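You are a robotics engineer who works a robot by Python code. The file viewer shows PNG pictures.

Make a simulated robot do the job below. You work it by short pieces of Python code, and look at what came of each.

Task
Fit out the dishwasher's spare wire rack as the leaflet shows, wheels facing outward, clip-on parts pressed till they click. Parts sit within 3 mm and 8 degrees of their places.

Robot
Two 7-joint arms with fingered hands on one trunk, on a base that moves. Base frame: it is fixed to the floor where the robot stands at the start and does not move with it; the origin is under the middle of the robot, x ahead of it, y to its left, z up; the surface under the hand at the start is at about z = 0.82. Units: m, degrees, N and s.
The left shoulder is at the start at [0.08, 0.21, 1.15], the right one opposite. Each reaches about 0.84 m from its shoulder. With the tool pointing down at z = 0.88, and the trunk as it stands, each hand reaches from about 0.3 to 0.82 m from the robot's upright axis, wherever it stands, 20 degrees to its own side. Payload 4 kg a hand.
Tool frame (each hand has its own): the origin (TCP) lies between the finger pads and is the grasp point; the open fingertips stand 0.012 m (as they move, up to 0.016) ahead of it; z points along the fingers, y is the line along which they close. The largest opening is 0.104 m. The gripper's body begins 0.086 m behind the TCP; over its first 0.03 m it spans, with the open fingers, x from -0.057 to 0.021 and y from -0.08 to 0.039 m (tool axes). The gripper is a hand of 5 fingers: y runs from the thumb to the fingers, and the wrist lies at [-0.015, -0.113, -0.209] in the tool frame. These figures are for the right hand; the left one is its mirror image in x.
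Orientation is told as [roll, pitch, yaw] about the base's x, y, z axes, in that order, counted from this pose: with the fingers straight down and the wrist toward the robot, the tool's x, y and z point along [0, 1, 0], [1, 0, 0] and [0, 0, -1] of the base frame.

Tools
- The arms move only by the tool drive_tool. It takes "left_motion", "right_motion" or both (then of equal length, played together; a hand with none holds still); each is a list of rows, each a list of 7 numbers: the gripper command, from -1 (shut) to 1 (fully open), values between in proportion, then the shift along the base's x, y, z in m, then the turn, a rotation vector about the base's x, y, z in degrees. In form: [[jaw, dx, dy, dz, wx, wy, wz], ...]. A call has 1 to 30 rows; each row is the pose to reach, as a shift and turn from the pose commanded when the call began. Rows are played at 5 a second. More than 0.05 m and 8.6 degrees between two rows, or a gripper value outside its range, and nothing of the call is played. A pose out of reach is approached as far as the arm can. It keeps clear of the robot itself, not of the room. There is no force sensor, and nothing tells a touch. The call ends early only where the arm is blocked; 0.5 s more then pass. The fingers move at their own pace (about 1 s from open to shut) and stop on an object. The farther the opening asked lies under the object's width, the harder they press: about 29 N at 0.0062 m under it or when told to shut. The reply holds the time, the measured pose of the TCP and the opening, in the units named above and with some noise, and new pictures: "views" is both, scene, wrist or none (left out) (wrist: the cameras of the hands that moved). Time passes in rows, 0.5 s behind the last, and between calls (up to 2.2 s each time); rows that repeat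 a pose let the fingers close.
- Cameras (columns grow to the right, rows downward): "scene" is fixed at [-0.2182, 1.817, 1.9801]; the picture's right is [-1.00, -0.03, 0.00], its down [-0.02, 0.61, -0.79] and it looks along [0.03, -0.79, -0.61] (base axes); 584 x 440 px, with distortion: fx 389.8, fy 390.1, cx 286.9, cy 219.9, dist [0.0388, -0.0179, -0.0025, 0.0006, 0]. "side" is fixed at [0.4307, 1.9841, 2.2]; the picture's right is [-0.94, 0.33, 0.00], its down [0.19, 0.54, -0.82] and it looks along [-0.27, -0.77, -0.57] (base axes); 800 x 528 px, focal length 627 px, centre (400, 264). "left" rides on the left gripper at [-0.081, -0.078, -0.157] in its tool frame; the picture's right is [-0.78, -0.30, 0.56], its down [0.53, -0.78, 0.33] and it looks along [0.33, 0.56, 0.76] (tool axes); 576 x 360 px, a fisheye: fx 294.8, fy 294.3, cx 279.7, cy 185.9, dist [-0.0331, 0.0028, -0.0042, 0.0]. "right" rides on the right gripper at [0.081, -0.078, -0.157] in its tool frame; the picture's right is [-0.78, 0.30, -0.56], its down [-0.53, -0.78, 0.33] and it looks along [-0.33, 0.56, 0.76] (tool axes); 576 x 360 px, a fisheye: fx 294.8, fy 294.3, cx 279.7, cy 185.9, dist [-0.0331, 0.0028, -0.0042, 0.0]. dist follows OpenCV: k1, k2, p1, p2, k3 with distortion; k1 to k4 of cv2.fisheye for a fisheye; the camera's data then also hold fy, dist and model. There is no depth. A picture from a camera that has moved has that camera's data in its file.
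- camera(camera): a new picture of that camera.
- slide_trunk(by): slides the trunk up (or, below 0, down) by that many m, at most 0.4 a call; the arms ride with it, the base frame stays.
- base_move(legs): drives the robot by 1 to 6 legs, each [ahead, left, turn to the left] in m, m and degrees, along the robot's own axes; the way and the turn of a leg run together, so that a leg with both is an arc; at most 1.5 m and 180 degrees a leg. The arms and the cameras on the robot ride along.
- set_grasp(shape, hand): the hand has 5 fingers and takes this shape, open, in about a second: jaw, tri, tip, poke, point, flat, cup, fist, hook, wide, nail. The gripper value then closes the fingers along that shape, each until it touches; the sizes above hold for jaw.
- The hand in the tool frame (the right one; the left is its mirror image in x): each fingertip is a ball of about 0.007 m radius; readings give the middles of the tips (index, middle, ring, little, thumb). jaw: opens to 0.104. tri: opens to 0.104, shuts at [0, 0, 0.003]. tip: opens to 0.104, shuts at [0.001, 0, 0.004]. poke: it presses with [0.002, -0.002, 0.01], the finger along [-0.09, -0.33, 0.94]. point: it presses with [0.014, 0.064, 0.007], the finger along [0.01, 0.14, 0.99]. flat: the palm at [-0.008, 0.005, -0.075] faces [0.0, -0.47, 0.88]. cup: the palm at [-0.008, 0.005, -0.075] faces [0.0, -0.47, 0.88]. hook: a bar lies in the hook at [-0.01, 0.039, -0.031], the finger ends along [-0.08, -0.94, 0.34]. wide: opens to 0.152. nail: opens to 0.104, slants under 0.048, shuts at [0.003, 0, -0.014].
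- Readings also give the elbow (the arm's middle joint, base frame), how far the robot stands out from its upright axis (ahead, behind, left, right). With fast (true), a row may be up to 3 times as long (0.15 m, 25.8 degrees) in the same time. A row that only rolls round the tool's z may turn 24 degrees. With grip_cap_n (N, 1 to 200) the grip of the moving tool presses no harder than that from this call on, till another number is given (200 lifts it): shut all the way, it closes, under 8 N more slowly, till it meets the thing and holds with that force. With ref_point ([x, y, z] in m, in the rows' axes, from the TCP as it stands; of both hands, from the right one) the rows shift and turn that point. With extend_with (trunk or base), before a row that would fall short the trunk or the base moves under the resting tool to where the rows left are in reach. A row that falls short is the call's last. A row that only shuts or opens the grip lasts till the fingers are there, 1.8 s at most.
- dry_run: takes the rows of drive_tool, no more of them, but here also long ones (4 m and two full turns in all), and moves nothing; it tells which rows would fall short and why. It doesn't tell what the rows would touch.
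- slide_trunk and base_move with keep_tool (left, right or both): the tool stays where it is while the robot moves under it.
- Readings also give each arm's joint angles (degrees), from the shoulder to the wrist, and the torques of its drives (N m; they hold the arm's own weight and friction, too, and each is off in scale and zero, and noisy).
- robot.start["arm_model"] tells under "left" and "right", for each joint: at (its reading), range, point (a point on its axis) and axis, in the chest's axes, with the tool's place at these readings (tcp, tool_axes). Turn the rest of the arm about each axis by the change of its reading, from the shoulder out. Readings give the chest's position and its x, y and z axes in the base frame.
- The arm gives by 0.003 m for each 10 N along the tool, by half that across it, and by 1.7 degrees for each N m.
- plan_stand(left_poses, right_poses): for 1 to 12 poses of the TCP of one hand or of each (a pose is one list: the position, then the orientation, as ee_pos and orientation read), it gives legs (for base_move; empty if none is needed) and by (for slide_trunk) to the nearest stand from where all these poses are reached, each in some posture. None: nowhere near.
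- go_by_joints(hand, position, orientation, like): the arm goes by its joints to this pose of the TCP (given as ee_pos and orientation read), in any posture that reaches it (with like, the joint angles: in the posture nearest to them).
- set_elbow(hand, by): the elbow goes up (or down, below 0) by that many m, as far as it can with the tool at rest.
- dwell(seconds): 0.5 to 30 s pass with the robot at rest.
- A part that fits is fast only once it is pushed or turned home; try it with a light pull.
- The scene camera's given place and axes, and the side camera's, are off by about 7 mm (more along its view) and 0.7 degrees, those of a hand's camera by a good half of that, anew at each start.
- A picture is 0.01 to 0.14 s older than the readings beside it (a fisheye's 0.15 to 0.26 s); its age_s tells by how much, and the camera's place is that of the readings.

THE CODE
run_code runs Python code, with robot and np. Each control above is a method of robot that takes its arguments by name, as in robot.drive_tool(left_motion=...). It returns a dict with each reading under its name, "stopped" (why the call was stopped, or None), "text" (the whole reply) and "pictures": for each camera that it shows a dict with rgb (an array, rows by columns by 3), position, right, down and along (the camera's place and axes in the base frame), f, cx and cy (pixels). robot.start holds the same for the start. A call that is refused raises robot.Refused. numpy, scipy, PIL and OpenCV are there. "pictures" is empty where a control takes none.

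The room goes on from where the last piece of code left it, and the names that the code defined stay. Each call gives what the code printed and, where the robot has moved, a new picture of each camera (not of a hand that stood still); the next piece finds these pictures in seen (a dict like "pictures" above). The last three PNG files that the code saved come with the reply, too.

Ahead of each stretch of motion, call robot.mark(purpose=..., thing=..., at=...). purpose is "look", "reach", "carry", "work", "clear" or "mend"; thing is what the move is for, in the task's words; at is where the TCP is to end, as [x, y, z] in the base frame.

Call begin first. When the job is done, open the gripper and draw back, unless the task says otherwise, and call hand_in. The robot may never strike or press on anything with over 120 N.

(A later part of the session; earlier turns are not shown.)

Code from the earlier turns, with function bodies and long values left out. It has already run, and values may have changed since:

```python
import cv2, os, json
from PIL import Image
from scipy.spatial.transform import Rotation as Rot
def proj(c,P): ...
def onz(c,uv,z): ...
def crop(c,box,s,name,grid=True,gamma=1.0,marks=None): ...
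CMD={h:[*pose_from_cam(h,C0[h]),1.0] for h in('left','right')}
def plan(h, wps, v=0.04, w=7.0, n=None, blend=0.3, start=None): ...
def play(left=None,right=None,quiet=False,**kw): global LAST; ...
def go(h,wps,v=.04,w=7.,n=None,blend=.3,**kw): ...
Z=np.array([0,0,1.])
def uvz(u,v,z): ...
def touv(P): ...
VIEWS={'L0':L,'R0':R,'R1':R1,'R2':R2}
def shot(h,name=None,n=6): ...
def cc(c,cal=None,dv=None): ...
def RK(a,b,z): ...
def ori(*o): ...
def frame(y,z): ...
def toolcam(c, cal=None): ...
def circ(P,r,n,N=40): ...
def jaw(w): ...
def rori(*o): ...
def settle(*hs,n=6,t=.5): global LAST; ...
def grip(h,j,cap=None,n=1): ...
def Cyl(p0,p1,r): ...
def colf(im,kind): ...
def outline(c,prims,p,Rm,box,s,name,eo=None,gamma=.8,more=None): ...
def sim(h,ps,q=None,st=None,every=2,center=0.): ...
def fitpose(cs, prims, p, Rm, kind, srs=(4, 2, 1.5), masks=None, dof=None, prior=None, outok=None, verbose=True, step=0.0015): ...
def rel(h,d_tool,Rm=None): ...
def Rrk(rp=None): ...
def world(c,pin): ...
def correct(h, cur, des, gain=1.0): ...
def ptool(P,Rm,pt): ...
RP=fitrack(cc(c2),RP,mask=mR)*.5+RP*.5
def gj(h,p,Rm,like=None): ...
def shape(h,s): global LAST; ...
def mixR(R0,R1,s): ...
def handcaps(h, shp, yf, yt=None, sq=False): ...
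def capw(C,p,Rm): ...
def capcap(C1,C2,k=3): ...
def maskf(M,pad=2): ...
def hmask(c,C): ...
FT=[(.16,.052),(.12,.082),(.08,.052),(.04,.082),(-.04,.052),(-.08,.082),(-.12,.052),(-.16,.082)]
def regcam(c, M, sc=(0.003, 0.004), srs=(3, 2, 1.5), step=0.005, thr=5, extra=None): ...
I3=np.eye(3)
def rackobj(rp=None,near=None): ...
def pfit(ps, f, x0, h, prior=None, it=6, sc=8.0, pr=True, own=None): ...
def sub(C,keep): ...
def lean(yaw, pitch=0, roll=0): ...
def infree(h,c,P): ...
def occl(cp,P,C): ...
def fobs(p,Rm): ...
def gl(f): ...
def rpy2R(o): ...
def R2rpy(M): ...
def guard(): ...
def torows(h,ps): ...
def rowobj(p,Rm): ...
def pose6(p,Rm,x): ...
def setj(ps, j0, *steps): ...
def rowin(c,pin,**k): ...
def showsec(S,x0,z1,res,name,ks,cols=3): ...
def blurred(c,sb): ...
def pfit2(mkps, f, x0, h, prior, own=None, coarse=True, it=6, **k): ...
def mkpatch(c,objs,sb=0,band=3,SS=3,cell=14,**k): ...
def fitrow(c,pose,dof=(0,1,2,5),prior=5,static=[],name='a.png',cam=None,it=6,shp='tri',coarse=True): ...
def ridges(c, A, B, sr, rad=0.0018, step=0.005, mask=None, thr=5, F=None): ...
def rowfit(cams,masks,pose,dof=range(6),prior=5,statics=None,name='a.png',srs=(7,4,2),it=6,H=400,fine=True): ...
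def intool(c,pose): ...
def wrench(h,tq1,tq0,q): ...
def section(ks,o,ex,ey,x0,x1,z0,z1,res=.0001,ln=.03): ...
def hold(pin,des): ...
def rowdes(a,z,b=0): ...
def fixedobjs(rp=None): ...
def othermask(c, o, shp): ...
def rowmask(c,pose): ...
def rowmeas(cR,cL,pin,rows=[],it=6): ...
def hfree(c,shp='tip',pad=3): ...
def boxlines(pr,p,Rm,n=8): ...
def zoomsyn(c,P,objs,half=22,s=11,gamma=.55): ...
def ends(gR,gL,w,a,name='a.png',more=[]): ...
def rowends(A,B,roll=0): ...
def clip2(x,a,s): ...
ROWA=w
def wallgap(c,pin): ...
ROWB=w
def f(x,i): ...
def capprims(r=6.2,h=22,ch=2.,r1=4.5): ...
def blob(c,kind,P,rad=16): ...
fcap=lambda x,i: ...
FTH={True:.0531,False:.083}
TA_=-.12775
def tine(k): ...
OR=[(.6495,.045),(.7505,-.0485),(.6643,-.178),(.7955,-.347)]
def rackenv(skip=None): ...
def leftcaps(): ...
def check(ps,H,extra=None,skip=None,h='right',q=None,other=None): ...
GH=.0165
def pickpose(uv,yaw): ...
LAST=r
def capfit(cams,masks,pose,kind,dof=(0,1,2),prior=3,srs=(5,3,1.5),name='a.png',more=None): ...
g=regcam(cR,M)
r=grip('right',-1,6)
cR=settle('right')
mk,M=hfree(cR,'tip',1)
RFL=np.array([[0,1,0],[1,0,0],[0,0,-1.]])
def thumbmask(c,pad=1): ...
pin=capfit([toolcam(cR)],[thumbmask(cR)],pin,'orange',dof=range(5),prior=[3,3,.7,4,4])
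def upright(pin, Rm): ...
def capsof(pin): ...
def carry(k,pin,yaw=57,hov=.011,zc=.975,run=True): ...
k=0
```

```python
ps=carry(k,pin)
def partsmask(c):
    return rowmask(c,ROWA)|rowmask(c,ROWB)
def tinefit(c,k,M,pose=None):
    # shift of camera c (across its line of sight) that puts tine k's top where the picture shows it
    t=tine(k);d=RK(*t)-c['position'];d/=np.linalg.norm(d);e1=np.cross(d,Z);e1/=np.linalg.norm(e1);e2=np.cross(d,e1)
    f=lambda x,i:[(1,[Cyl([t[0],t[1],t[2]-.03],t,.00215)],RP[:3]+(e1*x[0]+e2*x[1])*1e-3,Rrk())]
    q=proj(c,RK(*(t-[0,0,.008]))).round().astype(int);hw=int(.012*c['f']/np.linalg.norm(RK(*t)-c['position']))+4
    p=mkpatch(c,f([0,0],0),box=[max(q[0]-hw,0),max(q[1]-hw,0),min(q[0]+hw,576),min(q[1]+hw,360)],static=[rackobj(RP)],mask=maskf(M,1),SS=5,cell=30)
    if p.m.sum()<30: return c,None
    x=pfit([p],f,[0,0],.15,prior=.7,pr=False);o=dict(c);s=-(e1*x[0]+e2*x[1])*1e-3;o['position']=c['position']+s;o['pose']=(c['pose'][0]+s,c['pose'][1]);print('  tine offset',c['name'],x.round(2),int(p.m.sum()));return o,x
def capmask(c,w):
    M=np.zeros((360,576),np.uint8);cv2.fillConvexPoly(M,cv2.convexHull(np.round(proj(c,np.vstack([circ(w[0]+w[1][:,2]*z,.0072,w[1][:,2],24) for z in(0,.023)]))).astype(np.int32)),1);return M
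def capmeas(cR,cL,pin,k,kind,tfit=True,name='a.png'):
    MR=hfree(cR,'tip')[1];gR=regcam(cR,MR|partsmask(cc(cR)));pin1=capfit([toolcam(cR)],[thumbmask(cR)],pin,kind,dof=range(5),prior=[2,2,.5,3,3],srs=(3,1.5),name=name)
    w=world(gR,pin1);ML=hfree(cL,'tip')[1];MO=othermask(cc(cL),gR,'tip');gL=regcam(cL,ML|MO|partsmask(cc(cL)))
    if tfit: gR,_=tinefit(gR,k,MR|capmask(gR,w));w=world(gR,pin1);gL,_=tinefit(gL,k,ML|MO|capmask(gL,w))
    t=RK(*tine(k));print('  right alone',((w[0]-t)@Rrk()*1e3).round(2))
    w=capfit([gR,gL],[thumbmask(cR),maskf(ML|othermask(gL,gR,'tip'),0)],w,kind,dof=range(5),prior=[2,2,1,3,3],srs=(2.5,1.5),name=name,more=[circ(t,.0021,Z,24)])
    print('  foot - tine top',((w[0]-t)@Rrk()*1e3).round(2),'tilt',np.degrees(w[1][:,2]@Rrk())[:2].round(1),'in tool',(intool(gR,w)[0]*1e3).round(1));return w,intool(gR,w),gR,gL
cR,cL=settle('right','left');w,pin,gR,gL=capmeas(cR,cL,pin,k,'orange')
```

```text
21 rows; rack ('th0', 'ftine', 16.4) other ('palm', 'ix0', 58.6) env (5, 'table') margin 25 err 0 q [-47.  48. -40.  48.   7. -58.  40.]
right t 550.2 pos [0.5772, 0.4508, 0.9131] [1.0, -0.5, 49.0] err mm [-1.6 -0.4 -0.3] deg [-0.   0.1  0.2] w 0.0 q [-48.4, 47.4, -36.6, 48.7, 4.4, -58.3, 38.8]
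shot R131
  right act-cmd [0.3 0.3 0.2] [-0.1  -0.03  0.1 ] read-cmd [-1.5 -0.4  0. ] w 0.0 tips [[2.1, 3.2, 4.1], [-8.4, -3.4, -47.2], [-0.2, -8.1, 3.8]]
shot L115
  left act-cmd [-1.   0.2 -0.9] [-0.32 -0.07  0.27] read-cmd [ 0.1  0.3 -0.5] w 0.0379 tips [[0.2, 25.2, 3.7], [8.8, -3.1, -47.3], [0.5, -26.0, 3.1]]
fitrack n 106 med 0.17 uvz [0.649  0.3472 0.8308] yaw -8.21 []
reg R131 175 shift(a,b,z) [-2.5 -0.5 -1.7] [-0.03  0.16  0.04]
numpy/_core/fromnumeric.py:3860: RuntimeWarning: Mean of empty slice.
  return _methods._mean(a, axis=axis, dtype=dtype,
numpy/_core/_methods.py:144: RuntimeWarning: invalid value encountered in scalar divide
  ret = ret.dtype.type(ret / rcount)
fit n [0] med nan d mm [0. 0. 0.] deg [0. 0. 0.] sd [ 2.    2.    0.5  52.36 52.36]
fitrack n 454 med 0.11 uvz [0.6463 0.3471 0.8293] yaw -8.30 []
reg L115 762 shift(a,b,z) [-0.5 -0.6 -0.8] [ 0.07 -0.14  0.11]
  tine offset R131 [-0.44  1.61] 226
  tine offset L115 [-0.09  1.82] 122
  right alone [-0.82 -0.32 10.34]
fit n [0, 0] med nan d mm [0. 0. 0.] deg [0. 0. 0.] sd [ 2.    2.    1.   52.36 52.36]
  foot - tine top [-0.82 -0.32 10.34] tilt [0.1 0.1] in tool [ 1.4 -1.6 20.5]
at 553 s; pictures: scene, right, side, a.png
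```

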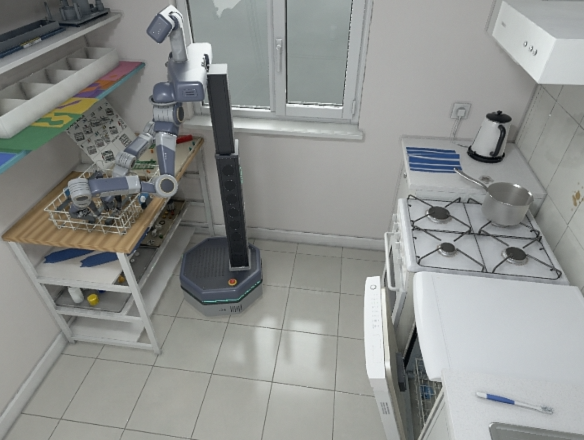

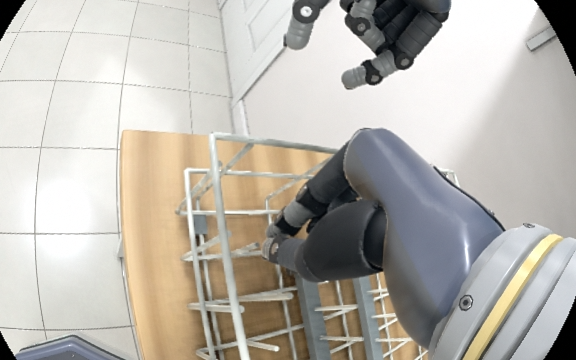

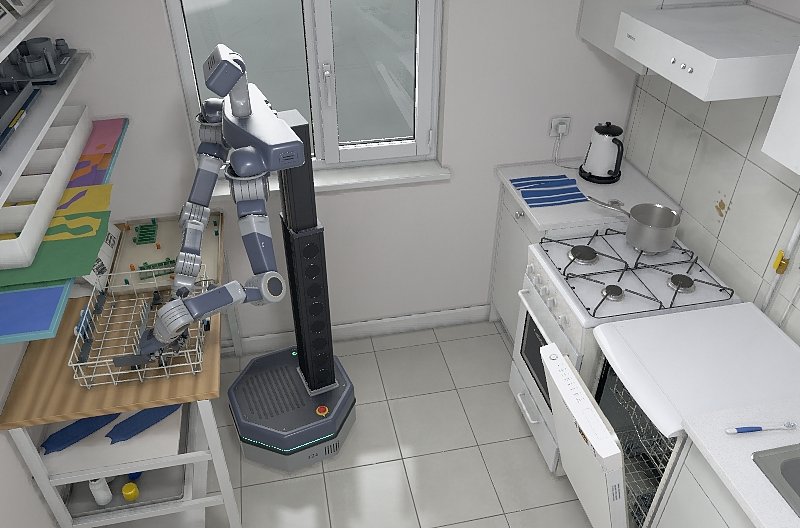

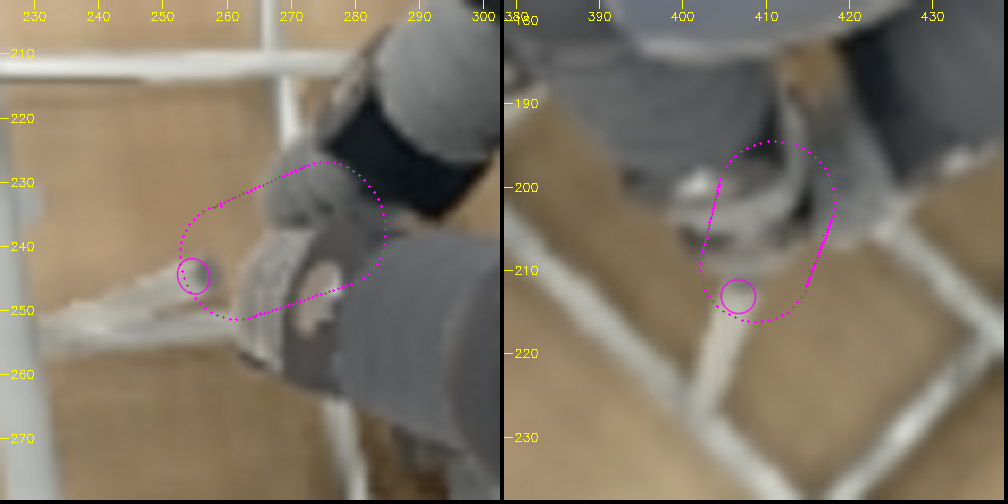

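```python
s=shot('side',n=10);crop(s,(50,190,260,410),7,'a.png',gamma=.8)
s2=shot('scene',n=10);crop(s2,(0,100,300,360),5,'b.png',gamma=.8)
Image.fromarray(np.clip(cL['rgb'],0,255).astype(np.uint8)).resize((1440,900),Image.BICUBIC).save('c.png')
for c in(s,s2,cL,cR):
    m=(colf(np.asarray(c['rgb'],np.float32),'orange')>.85)&(c['rgb'][...,0]>90)&(c['rgb'][...,0]>1.35*c['rgb'][...,1]);n,lb,stt,ce=cv2.connectedComponentsWithStats(m.astype(np.uint8));print(c['name'],[(ce[i].round().tolist(),int(stt[i,4])) for i in range(1,n)][:25])
```

```text
shot D0
shot C0
D0 [([127.0, 226.0], 2), ([158.0, 245.0], 3), ([784.0, 261.0], 1), ([132.0, 267.0], 6), ([171.0, 276.0], 1), ([323.0, 409.0], 19), ([319.0, 411.0], 5)]
C0 [([234.0, 282.0], 3), ([230.0, 282.0], 1)]
L115 [([510.0, 310.0], 4), ([513.0, 314.0], 5)]
R131 []
at 555 s; pictures: a.png, b.png, c.png
```

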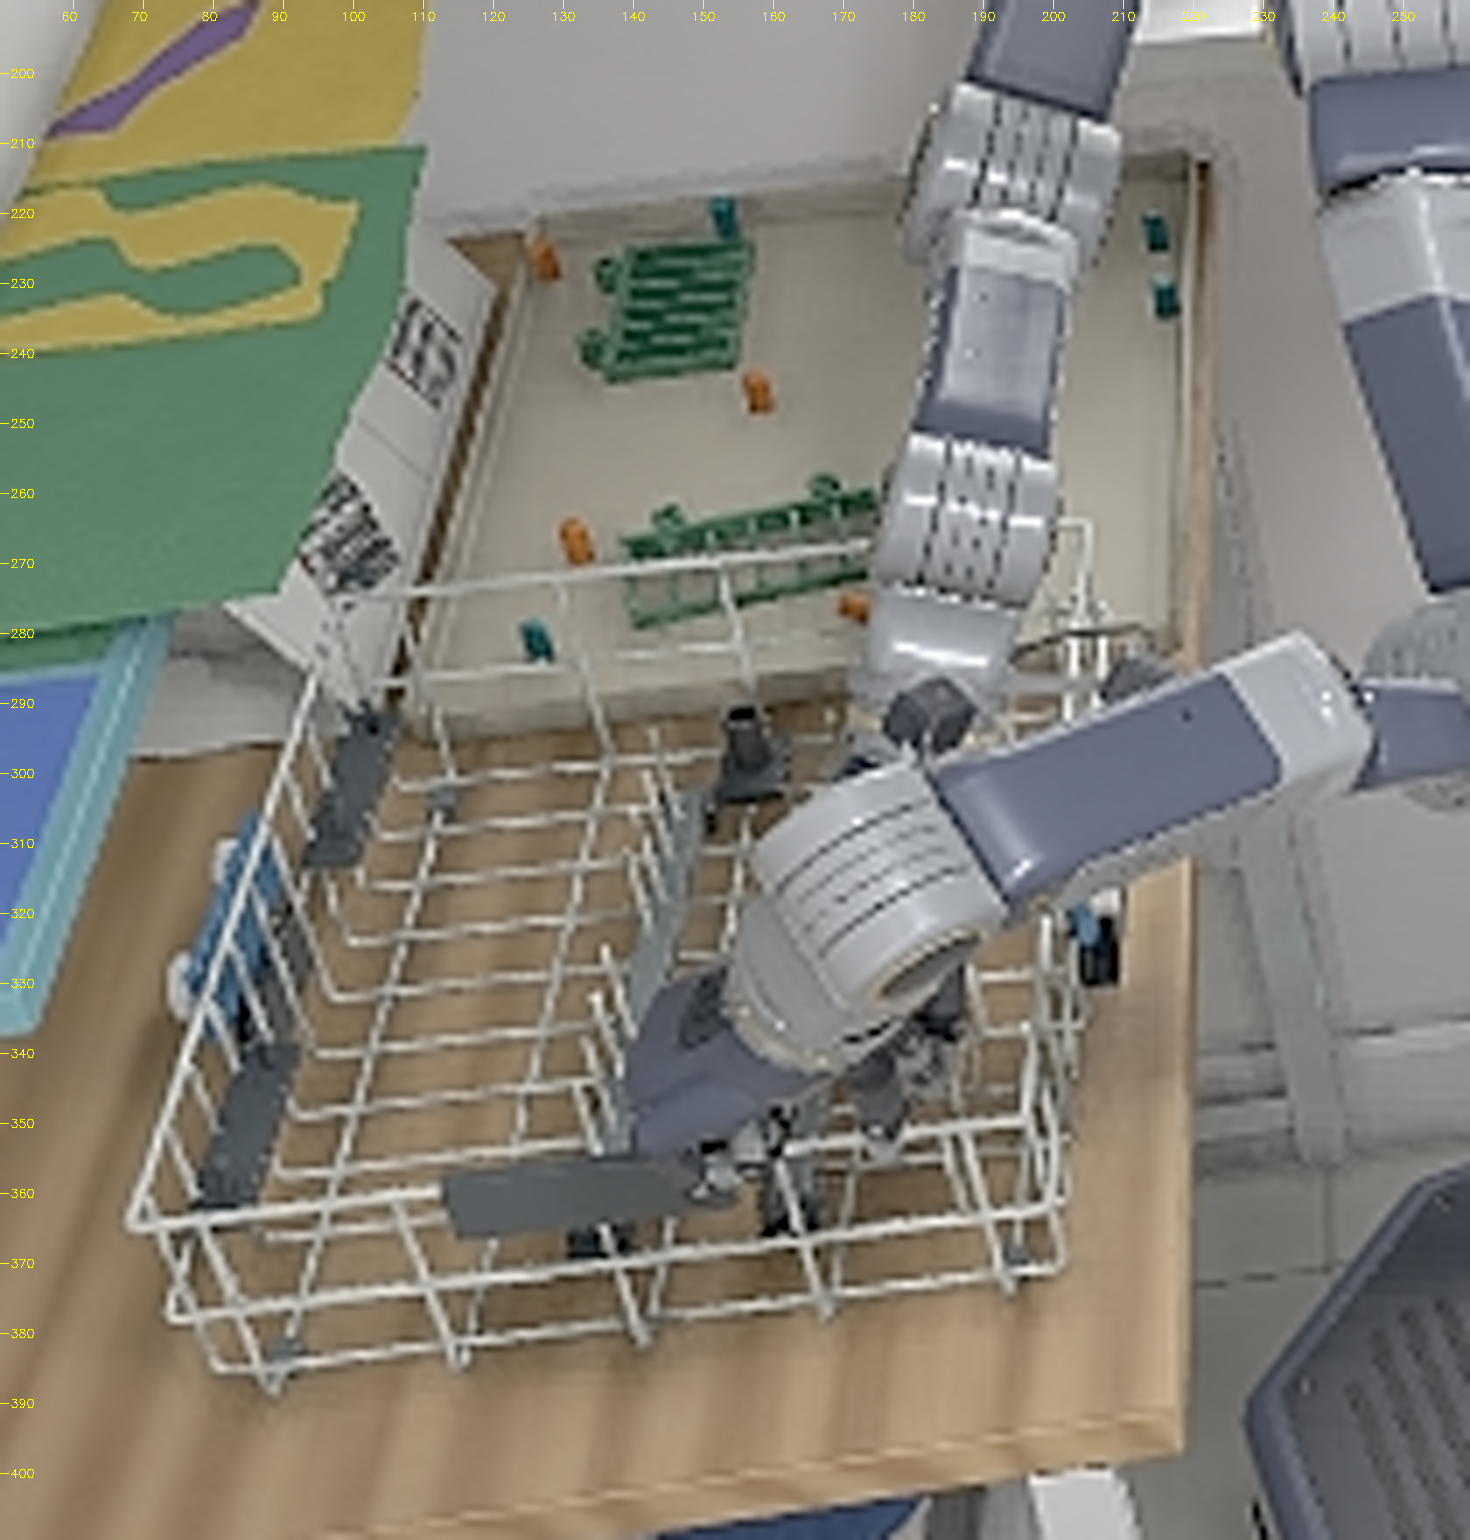

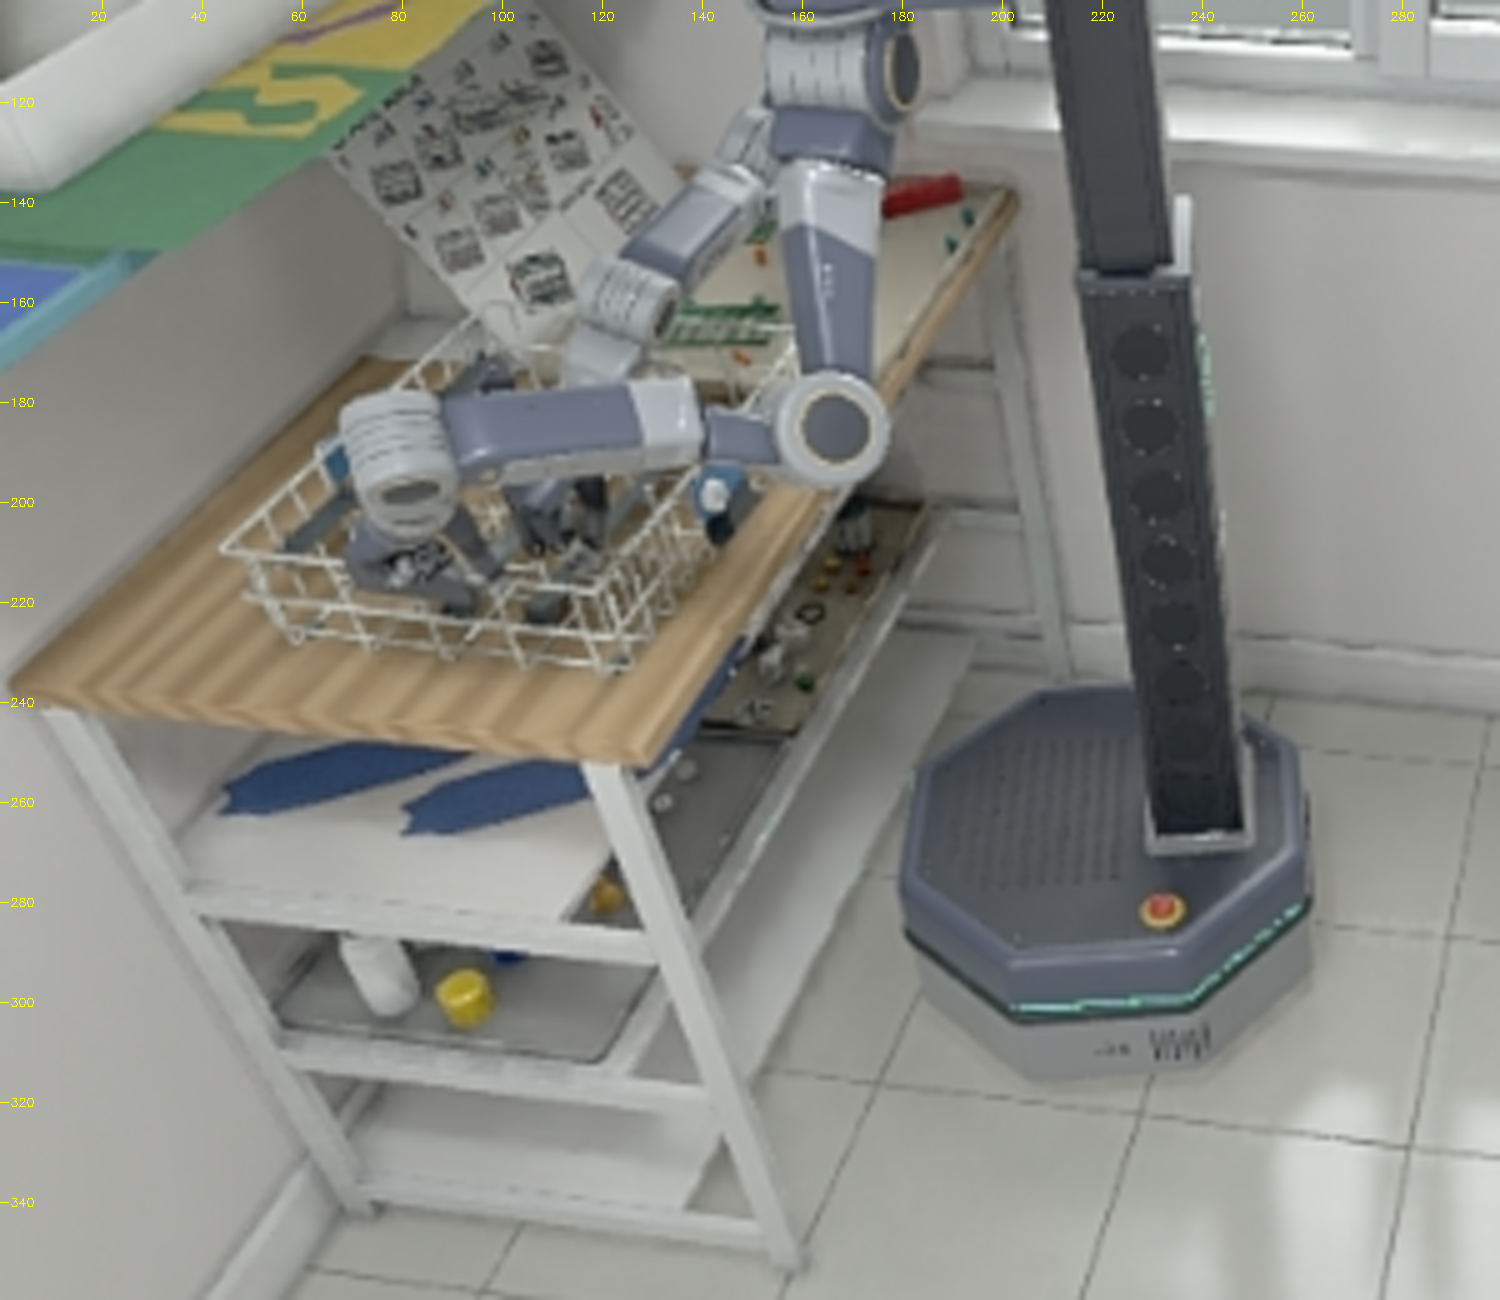

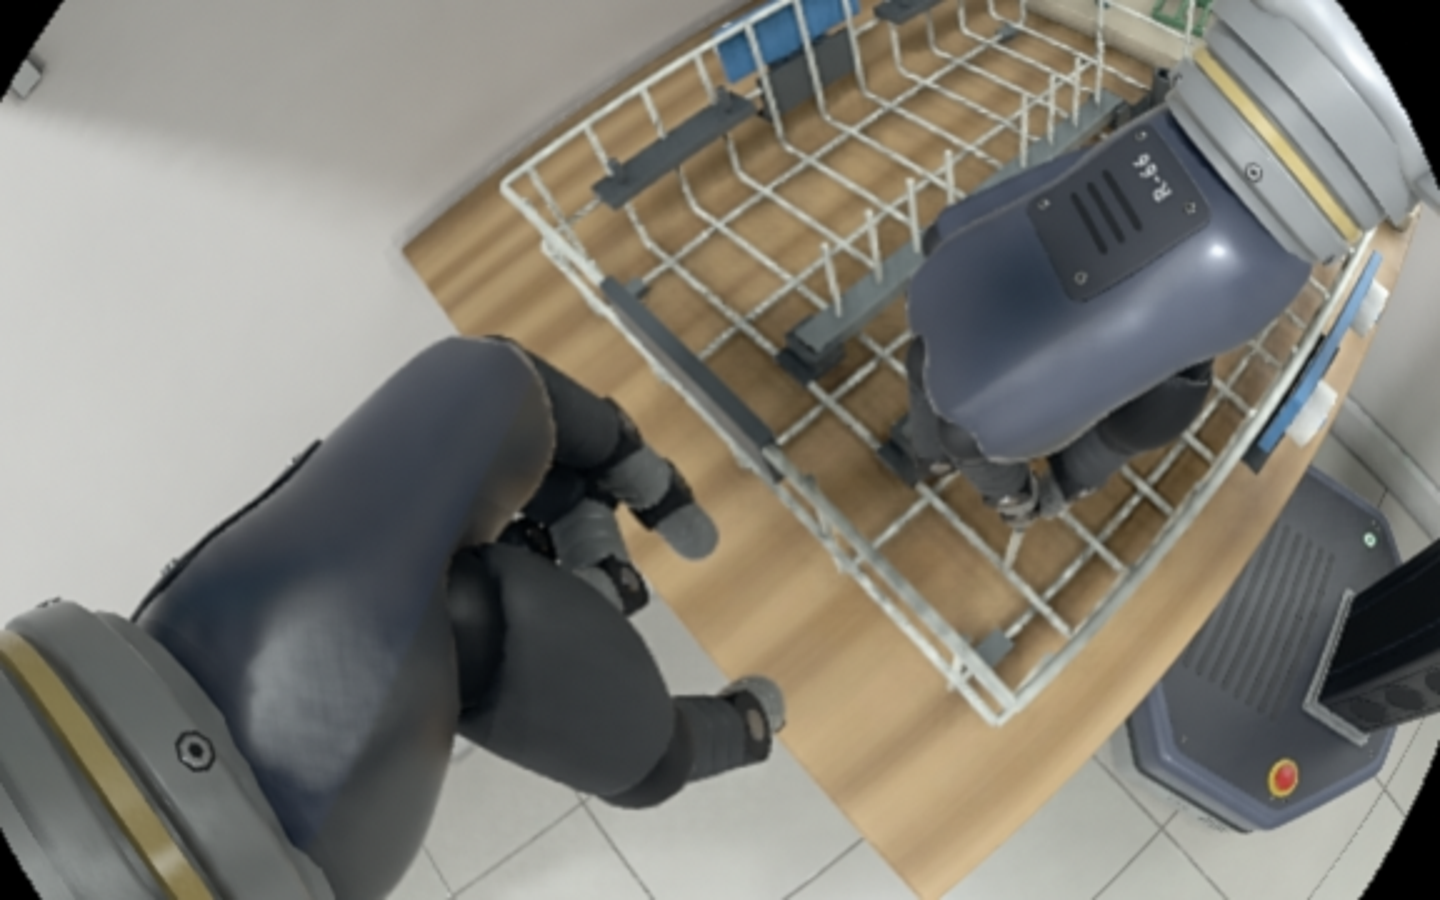

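```python
sd=cc(s);print(touv(onz(sd,(172,276.5),.8305)),touv(onz(sd,(158,246),.835)),touv(onz(sd,(132,267),.835)))
PC=np.array([0,.002,.0035])
for k in(2,4,7):
  E=rackenv(k)
  for pit in(0,-6,-12):
    out=[]
    for yaw in(30,40,45,50,55,60,65,70,80,100,110,120):
        Rm=lean(yaw,pit);pt=ptool(RK(*(tine(k)+[0,0,GH-.015])),Rm,PC);out.append(min(capcap(capw(handcaps('right','tri',y,y+1),pt,Rm),E,1)[0][2] for y in(10.5,16)))
    print(k,pit,out)
Rm=lean(55);pt=ptool(RK(*(tine(2)+[0,0,GH-.015])),Rm,PC);print(capcap(capw(handcaps('right','tri',16,17),pt,Rm),rackenv(2),6))
```

```text
[0.60429585 0.00382715 0.8305    ] [ 0.66911146 -0.21485451  0.835     ] [ 0.75321576 -0.08722391  0.835     ]
2 0 [-5.8, -1.7, 0.9, 3.7, 3.6, 1.2, -0.8, -2.1, -3.0, -2.2, -2.8, 1.0]
2 -6 [0.9, 4.4, 6.5, 5.6, 2.6, -0.3, -3.3, -5.9, -5.8, -6.7, -6.4, -0.4]
2 -12 [7.6, 10.5, 8.9, 6.1, 2.8, -0.5, -3.8, -6.9, -8.1, -8.2, -7.0, -0.7]
4 0 [-5.8, -1.7, 0.9, 3.7, 6.7, 7.2, 4.5, 1.8, -2.8, -1.3, 3.6, 9.1]
4 -6 [0.9, 4.4, 6.5, 8.8, 10.4, 8.0, 5.6, 3.5, 0.1, 1.2, 5.1, 9.9]
4 -12 [7.6, 10.5, 12.3, 13.6, 11.5, 9.6, 7.8, 6.1, 3.7, 4.6, 7.4, 7.5]
7 0 [9.5, 12.7, 14.6, 16.7, 18.9, 17.7, 16.5, 15.6, 14.4, 14.8, 16.4, 15.8]
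7 -6 [12.6, 15.4, 17.1, 18.9, 20.8, 21.1, 20.1, 19.3, 18.2, 18.6, 17.4, 12.9]
7 -12 [15.5, 18.0, 19.5, 21.1, 22.8, 24.0, 23.1, 22.4, 21.4, 21.0, 15.1, 9.9]
[('ix2', 'ftine', 3.6), ('ix1', 'ftine', 3.8), ('th2', 'top', 6.7), ('th2', 'xv', 8.6), ('ix0', 'ftine', 8.6), ('th1', 'ftine', 9.9)]
at 555 s; pictures: none, as the robot has not moved
```

```python
import inspect
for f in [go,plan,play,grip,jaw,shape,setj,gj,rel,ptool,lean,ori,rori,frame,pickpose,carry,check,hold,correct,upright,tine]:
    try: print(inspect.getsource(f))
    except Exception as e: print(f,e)
```

```text
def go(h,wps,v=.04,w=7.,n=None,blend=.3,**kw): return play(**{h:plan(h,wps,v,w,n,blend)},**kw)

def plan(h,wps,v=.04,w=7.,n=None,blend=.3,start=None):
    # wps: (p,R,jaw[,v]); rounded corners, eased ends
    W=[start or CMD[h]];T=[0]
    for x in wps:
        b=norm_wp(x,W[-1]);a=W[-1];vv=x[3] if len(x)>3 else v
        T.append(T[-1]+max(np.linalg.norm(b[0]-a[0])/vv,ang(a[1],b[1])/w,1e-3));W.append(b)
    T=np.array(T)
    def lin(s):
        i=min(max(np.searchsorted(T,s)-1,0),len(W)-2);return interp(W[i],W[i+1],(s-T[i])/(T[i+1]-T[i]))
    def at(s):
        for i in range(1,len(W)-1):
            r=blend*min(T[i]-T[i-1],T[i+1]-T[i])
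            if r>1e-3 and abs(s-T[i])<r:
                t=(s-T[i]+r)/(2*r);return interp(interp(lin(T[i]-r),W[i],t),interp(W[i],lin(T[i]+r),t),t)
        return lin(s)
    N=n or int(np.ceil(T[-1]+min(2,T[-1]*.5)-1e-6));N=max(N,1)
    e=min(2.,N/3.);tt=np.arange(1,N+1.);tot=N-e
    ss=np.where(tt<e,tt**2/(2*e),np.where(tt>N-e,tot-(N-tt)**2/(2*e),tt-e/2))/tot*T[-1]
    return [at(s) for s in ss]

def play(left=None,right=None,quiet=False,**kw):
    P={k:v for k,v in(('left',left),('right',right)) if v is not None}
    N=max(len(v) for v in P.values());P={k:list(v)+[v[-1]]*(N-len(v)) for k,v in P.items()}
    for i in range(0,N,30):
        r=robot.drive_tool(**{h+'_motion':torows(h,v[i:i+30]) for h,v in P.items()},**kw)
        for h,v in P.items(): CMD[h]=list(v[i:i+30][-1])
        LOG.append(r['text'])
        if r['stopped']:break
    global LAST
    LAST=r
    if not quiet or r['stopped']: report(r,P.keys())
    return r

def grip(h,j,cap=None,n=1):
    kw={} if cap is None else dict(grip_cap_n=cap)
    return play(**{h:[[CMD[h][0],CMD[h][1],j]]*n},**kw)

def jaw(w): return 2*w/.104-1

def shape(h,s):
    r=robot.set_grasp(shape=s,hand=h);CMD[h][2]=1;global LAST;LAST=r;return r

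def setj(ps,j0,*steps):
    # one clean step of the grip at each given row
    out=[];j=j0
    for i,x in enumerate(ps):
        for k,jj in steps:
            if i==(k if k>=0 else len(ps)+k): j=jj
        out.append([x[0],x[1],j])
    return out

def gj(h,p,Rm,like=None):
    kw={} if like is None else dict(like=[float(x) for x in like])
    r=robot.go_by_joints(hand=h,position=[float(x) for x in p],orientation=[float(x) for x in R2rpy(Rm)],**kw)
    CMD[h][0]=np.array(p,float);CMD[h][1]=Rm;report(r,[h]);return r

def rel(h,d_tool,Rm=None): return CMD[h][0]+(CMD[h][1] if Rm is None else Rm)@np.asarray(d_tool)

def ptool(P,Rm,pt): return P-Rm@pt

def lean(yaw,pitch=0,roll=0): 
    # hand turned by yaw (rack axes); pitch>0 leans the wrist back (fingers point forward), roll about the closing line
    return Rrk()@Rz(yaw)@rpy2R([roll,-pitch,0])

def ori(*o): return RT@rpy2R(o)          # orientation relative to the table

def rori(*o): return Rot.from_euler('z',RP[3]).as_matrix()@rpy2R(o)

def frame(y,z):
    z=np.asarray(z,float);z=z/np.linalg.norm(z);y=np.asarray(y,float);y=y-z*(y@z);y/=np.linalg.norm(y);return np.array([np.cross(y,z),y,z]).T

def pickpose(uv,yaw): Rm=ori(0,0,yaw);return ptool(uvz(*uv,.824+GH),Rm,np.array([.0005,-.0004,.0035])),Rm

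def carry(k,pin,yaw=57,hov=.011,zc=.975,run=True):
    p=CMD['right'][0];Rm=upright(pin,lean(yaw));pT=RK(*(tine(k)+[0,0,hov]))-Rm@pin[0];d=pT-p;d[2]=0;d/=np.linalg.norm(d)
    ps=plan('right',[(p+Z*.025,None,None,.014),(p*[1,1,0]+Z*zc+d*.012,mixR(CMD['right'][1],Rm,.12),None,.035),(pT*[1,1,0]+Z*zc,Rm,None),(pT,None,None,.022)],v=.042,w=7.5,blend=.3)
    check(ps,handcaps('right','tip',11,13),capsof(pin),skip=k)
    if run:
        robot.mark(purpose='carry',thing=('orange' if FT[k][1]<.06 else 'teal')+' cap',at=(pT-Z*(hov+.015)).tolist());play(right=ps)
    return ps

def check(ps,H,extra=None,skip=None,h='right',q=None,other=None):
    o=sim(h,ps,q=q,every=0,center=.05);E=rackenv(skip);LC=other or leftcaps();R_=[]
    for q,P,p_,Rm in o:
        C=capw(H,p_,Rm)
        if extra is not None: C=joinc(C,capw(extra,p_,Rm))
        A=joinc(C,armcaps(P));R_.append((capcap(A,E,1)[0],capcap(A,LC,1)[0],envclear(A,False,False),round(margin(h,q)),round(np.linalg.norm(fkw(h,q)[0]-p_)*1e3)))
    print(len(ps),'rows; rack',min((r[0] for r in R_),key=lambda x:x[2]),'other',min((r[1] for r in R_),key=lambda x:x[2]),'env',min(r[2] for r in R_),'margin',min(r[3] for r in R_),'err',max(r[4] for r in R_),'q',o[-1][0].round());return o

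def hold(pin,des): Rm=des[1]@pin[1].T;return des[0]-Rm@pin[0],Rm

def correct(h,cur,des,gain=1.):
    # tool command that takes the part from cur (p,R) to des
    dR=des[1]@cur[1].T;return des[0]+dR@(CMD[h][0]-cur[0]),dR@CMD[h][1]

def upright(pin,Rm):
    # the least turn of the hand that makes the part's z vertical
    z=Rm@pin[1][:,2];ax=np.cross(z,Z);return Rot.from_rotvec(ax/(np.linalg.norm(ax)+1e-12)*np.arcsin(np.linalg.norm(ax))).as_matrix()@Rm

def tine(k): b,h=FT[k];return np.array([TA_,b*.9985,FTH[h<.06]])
at 555 s; pictures: none, as the robot has not moved
```

```python
print(CMD, FT, FTH, TA_, GH)
print(LAST['text'])
c=shot('side');Image.fromarray(c['rgb']).resize((1600,1056),Image.LANCZOS).save('a.png')
c=shot('right');Image.fromarray(c['rgb']).resize((1152,720),Image.LANCZOS).save('b.png')
c=shot('left');Image.fromarray(c['rgb']).resize((1152,720),Image.LANCZOS).save('c.png')
```

```text
{'left': [array([0.61327598, 0.55192171, 0.98      ]), array([[ 0.40402994,  0.89501416, -0.18896948],
       [ 0.8670032 , -0.44054931, -0.23285568],
       [-0.2916595 , -0.06975647, -0.95397525]]), np.float64(-0.3076923076923077)], 'right': [array([0.57881662, 0.45118964, 0.91337174]), array([[-0.75221038,  0.65889667, -0.00589246],
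       [ 0.65871169,  0.75216552,  0.01859933],
       [ 0.01668714,  0.01010918, -0.99980965]]), np.float64(-1.0)]} [(0.16, 0.052), (0.12, 0.082), (0.08, 0.052), (0.04, 0.082), (-0.04, 0.052), (-0.08, 0.082), (-0.12, 0.052), (-0.16, 0.082)] {True: 0.0531, False: 0.083} -0.12775 0.0165
time_s: 550.8
left_ee_pos: [0.6134, 0.5522, 0.9795]
left_orientation: [-17.3, 3.9, -26.0]
left_grip_width: 0.0379
left_shape: tip
left_fingertips: [[0.0002, 0.0252, 0.0037], [0.0088, -0.0031, -0.0473], [0.0238, -0.0074, -0.0547], [0.0362, -0.0077, -0.0614], [0.0005, -0.026, 0.0031]]
left_joint angles: [75.1, 43.9, -46.5, 72.8, 68.2, -98.3, -48.0]
left_joint torques: [-0.87, 10.36, 3.76, 4.04, 0.93, 0.04, -0.08]
left_elbow: [0.3167, 0.5003, 1.0904]
right_ee_pos: [0.5773, 0.4508, 0.9134]
right_orientation: [1.0, -0.6, 49.0]
right_grip_width: 0.0
right_shape: tip
right_fingertips: [[0.0021, 0.0032, 0.0041], [-0.0084, -0.0034, -0.0472], [-0.0245, -0.0073, -0.0553], [-0.0375, -0.0078, -0.0617], [-0.0002, -0.0081, 0.0038]]
right_joint angles: [-48.3, 47.4, -36.6, 48.8, 4.4, -58.3, 38.8]
right_joint torques: [-0.16, 14.78, 1.48, 6.44, -0.57, 0.46, -0.13]
right_elbow: [0.4753, 0.0536, 1.1077]
trunk travel left (down, up): [-0.694, 0.146]
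robot x, y, heading: [0.2415, 0.0917, 6.1]
stands out: [0.487, 0.27, 0.599, 0.298]
chest position: [0.2454, 0.0905, 1.3202]
chest axes: [[0.9941, 0.1086, -0.002], [-0.1086, 0.9941, -0.0022], [0.0018, 0.0024, 1.0]]
shot D1
Traceback (most recent call last):
  File "code318", line 3, in <module>
    c=shot('side');Image.fromarray(c['rgb']).resize((1600,1056),Image.LANCZOS).save('a.png')
                   ~~~~~~~~~~~~~~~^^^^^^^^^^
TypeError: Cannot handle this data type: (1, 1, 3), <f4
at 555 s; pictures: none, as the robot has not moved
```

```python
def sv(c,name,s=2,g=1.):
    im=np.clip(np.asarray(c['rgb'],np.float32),0,255);im=(255*(im/255)**g).astype(np.uint8);Image.fromarray(im).resize((int(im.shape[1]*s),int(im.shape[0]*s)),Image.LANCZOS).save(name)
sv(VIEWS['D1'],'a.png');sv(shot('right'),'b.png');sv(shot('left'),'c.png')
```

```text
shot R132
shot L116
at 555 s; pictures: a.png, b.png, c.png
```

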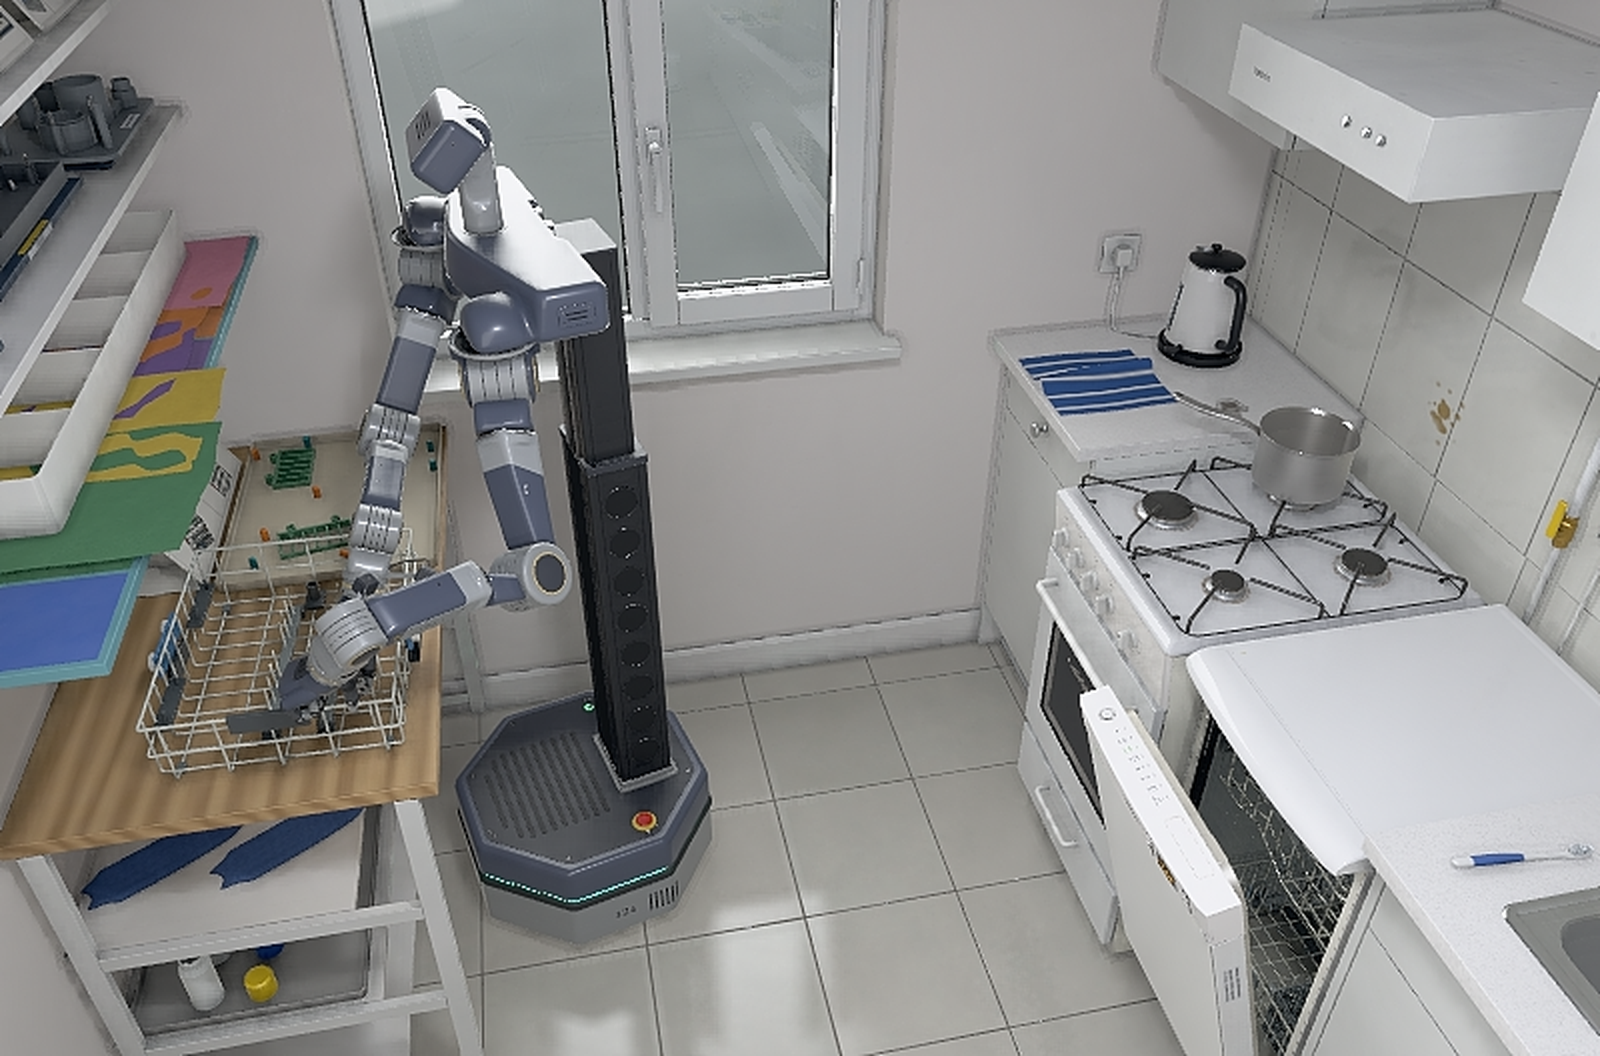

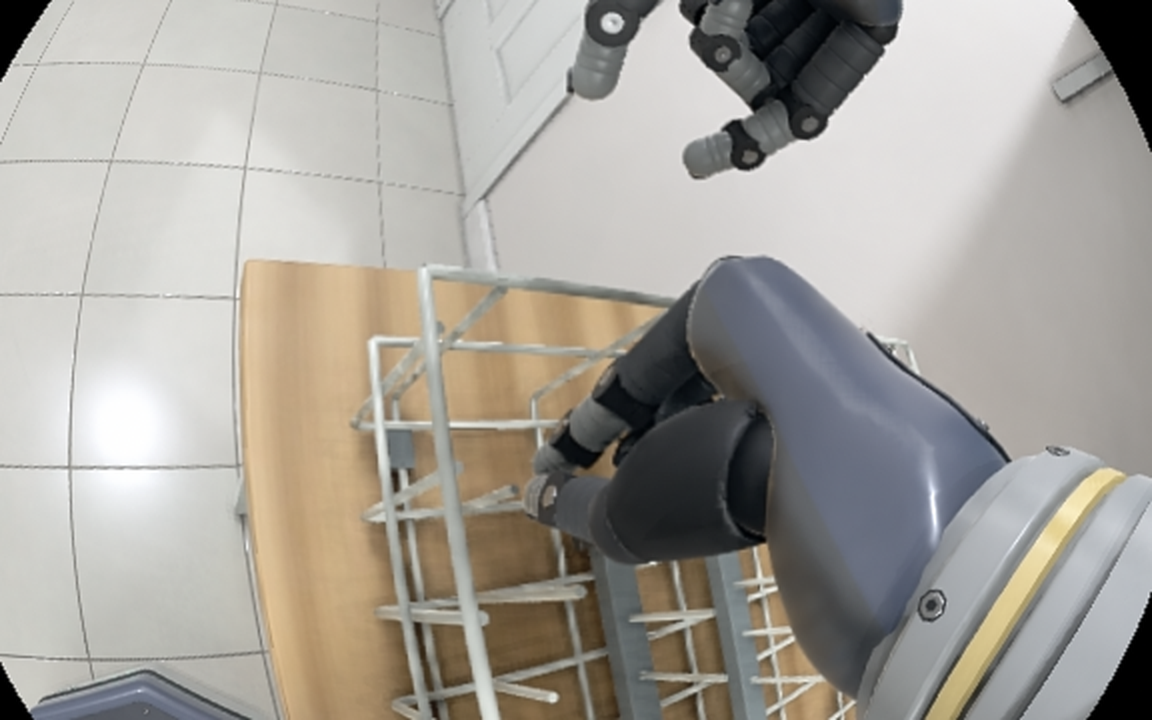

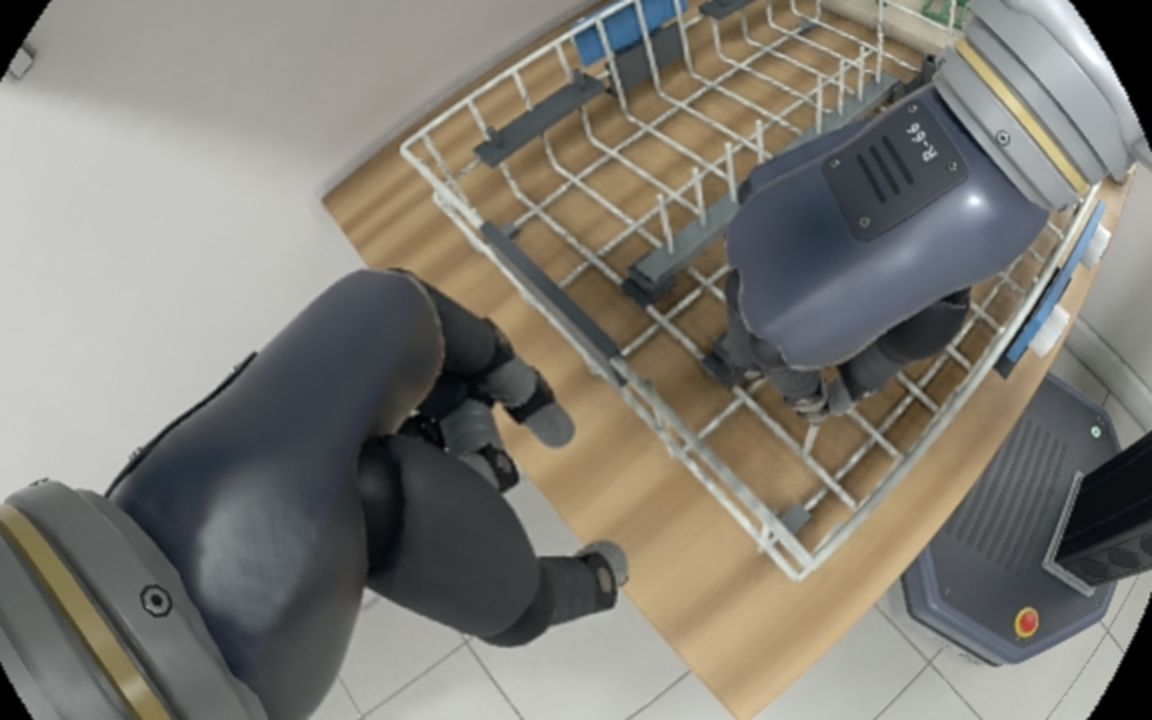

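```python
PIN3=(np.array([0,.0018,.0035+GH]),np.diag([1.,-1,-1]))
for k in (0,2,4,6):
    E=rackenv(k);print('k',k)
    for pit in (0,-4,-8):
        row=[]
        for yaw in (35,40,45,50,55,60,65):
            Rm=lean(yaw,pit);t=tine(k);ctr=RK(t[0],t[1],t[2]-.015+GH);p=ctr-Rm@np.array([0,.0018,.0035])
            c=[capcap(capw(handcaps('right','tri',yf,yt),p,Rm),E,1)[0] for yf,yt in((11.5,11.5),(15.5,16.5))]
            row.append('%d:%s/%s %.1f %.1f'%(yaw,c[1][0],c[1][1],c[0][2],c[1][2]))
        print('  ',pit,row)
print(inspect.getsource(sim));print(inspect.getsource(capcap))
print([ (k,v['tips'].round(4).tolist(),v['w']) for k,v in VIEWS.items() if 'tips' in v and v['hand']=='right' and abs(v['tips'][1][2])<.01 and v['tips'][2][2]<-.03][-6:])
```

```text
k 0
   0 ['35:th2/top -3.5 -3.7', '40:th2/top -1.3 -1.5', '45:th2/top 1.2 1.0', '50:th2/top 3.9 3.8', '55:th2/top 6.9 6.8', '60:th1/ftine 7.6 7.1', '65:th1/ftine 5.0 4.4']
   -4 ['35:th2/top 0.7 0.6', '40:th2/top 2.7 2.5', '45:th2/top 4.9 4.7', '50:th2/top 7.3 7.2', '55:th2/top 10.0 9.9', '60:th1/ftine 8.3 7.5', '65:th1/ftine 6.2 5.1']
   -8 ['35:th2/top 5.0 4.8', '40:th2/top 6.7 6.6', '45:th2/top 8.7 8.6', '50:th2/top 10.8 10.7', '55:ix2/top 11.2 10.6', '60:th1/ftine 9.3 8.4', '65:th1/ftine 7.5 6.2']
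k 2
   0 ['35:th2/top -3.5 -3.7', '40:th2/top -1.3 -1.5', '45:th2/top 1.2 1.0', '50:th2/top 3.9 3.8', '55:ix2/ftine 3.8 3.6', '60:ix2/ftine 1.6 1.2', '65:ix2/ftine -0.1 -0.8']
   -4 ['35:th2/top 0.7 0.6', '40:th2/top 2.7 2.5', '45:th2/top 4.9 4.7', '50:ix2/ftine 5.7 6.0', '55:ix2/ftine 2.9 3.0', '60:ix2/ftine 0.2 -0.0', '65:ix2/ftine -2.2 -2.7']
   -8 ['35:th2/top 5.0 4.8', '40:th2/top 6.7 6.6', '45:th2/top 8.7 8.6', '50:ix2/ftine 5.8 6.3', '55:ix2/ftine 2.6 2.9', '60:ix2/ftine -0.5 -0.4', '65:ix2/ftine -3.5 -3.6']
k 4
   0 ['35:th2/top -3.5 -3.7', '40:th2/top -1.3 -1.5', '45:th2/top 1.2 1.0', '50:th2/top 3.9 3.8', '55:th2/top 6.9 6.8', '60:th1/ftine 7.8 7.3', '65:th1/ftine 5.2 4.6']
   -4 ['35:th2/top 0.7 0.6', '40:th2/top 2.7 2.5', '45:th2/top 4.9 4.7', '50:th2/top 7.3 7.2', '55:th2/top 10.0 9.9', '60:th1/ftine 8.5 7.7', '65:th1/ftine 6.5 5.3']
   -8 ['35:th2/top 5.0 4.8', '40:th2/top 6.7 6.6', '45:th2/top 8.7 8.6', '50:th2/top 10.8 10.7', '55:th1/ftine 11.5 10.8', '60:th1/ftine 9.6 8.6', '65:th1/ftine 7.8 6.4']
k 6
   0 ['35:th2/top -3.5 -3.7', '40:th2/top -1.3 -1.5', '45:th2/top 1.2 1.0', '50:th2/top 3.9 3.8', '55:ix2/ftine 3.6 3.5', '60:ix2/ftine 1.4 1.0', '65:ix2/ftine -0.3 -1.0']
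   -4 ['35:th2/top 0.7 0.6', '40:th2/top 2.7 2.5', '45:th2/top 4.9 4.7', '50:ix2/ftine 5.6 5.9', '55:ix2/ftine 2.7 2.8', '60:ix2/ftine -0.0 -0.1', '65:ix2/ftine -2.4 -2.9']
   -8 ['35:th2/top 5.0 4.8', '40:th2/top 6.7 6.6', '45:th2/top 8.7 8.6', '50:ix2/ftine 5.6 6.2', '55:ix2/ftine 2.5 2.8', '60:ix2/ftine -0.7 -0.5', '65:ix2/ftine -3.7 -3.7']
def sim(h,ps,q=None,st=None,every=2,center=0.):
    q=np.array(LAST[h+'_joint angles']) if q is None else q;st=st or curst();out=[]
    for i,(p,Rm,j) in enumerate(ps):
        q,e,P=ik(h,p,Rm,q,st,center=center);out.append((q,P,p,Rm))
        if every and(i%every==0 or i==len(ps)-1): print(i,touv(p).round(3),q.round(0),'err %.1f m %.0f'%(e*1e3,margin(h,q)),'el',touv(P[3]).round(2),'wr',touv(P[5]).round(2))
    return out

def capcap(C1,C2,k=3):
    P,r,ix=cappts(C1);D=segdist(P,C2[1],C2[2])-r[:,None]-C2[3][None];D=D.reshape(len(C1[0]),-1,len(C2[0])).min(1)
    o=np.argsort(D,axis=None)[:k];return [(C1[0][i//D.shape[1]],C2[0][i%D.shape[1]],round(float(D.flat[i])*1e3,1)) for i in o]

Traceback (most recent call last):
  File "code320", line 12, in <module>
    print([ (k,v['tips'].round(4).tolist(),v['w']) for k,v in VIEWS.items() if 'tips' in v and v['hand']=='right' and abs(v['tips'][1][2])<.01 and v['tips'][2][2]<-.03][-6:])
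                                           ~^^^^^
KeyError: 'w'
at 555 s; pictures: none, as the robot has not moved
```

```python
def pickpose(uv,yaw): Rm=ori(0,0,yaw);return ptool(uvz(*uv,.824+GH),Rm,np.array([0,0,.0035])),Rm
pG,RG_=pickpose(OR[1],49)
p=CMD['right'][0];d=pG-p;d[2]=0;d/=np.linalg.norm(d)
ps=plan('right',[(p*[1,1,0]+Z*.978,None,None,.025),(pG*[1,1,0]+Z*.978-d*.05,RG_,None),(pG+Z*.05,None,None,.03)],v=.045,blend=.35)
check(ps,handcaps('right','tip',7,8))
print([touv(x[0]).round(3).tolist() for x in ps])
```

```text
21 rows; rack ('th0', 'ftine', 21.4) other ('palm', 'ix0', 60.0) env (21, 'shelf') margin 25 err 0 q [ 47.  15. -27.  88.  37. -80. -56.]
[[0.527, 0.511, 0.919], [0.527, 0.511, 0.937], [0.527, 0.511, 0.961], [0.533, 0.495, 0.975], [0.547, 0.46, 0.978], [0.563, 0.42, 0.978], [0.579, 0.38, 0.978], [0.595, 0.34, 0.978], [0.611, 0.3, 0.978], [0.627, 0.26, 0.978], [0.643, 0.221, 0.978], [0.659, 0.181, 0.978], [0.675, 0.141, 0.978], [0.691, 0.101, 0.978], [0.707, 0.061, 0.978], [0.722, 0.023, 0.976], [0.733, -0.004, 0.965], [0.74, -0.021, 0.943], [0.745, -0.035, 0.919], [0.749, -0.045, 0.9], [0.75, -0.049, 0.894]]
at 555 s; pictures: none, as the robot has not moved
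```

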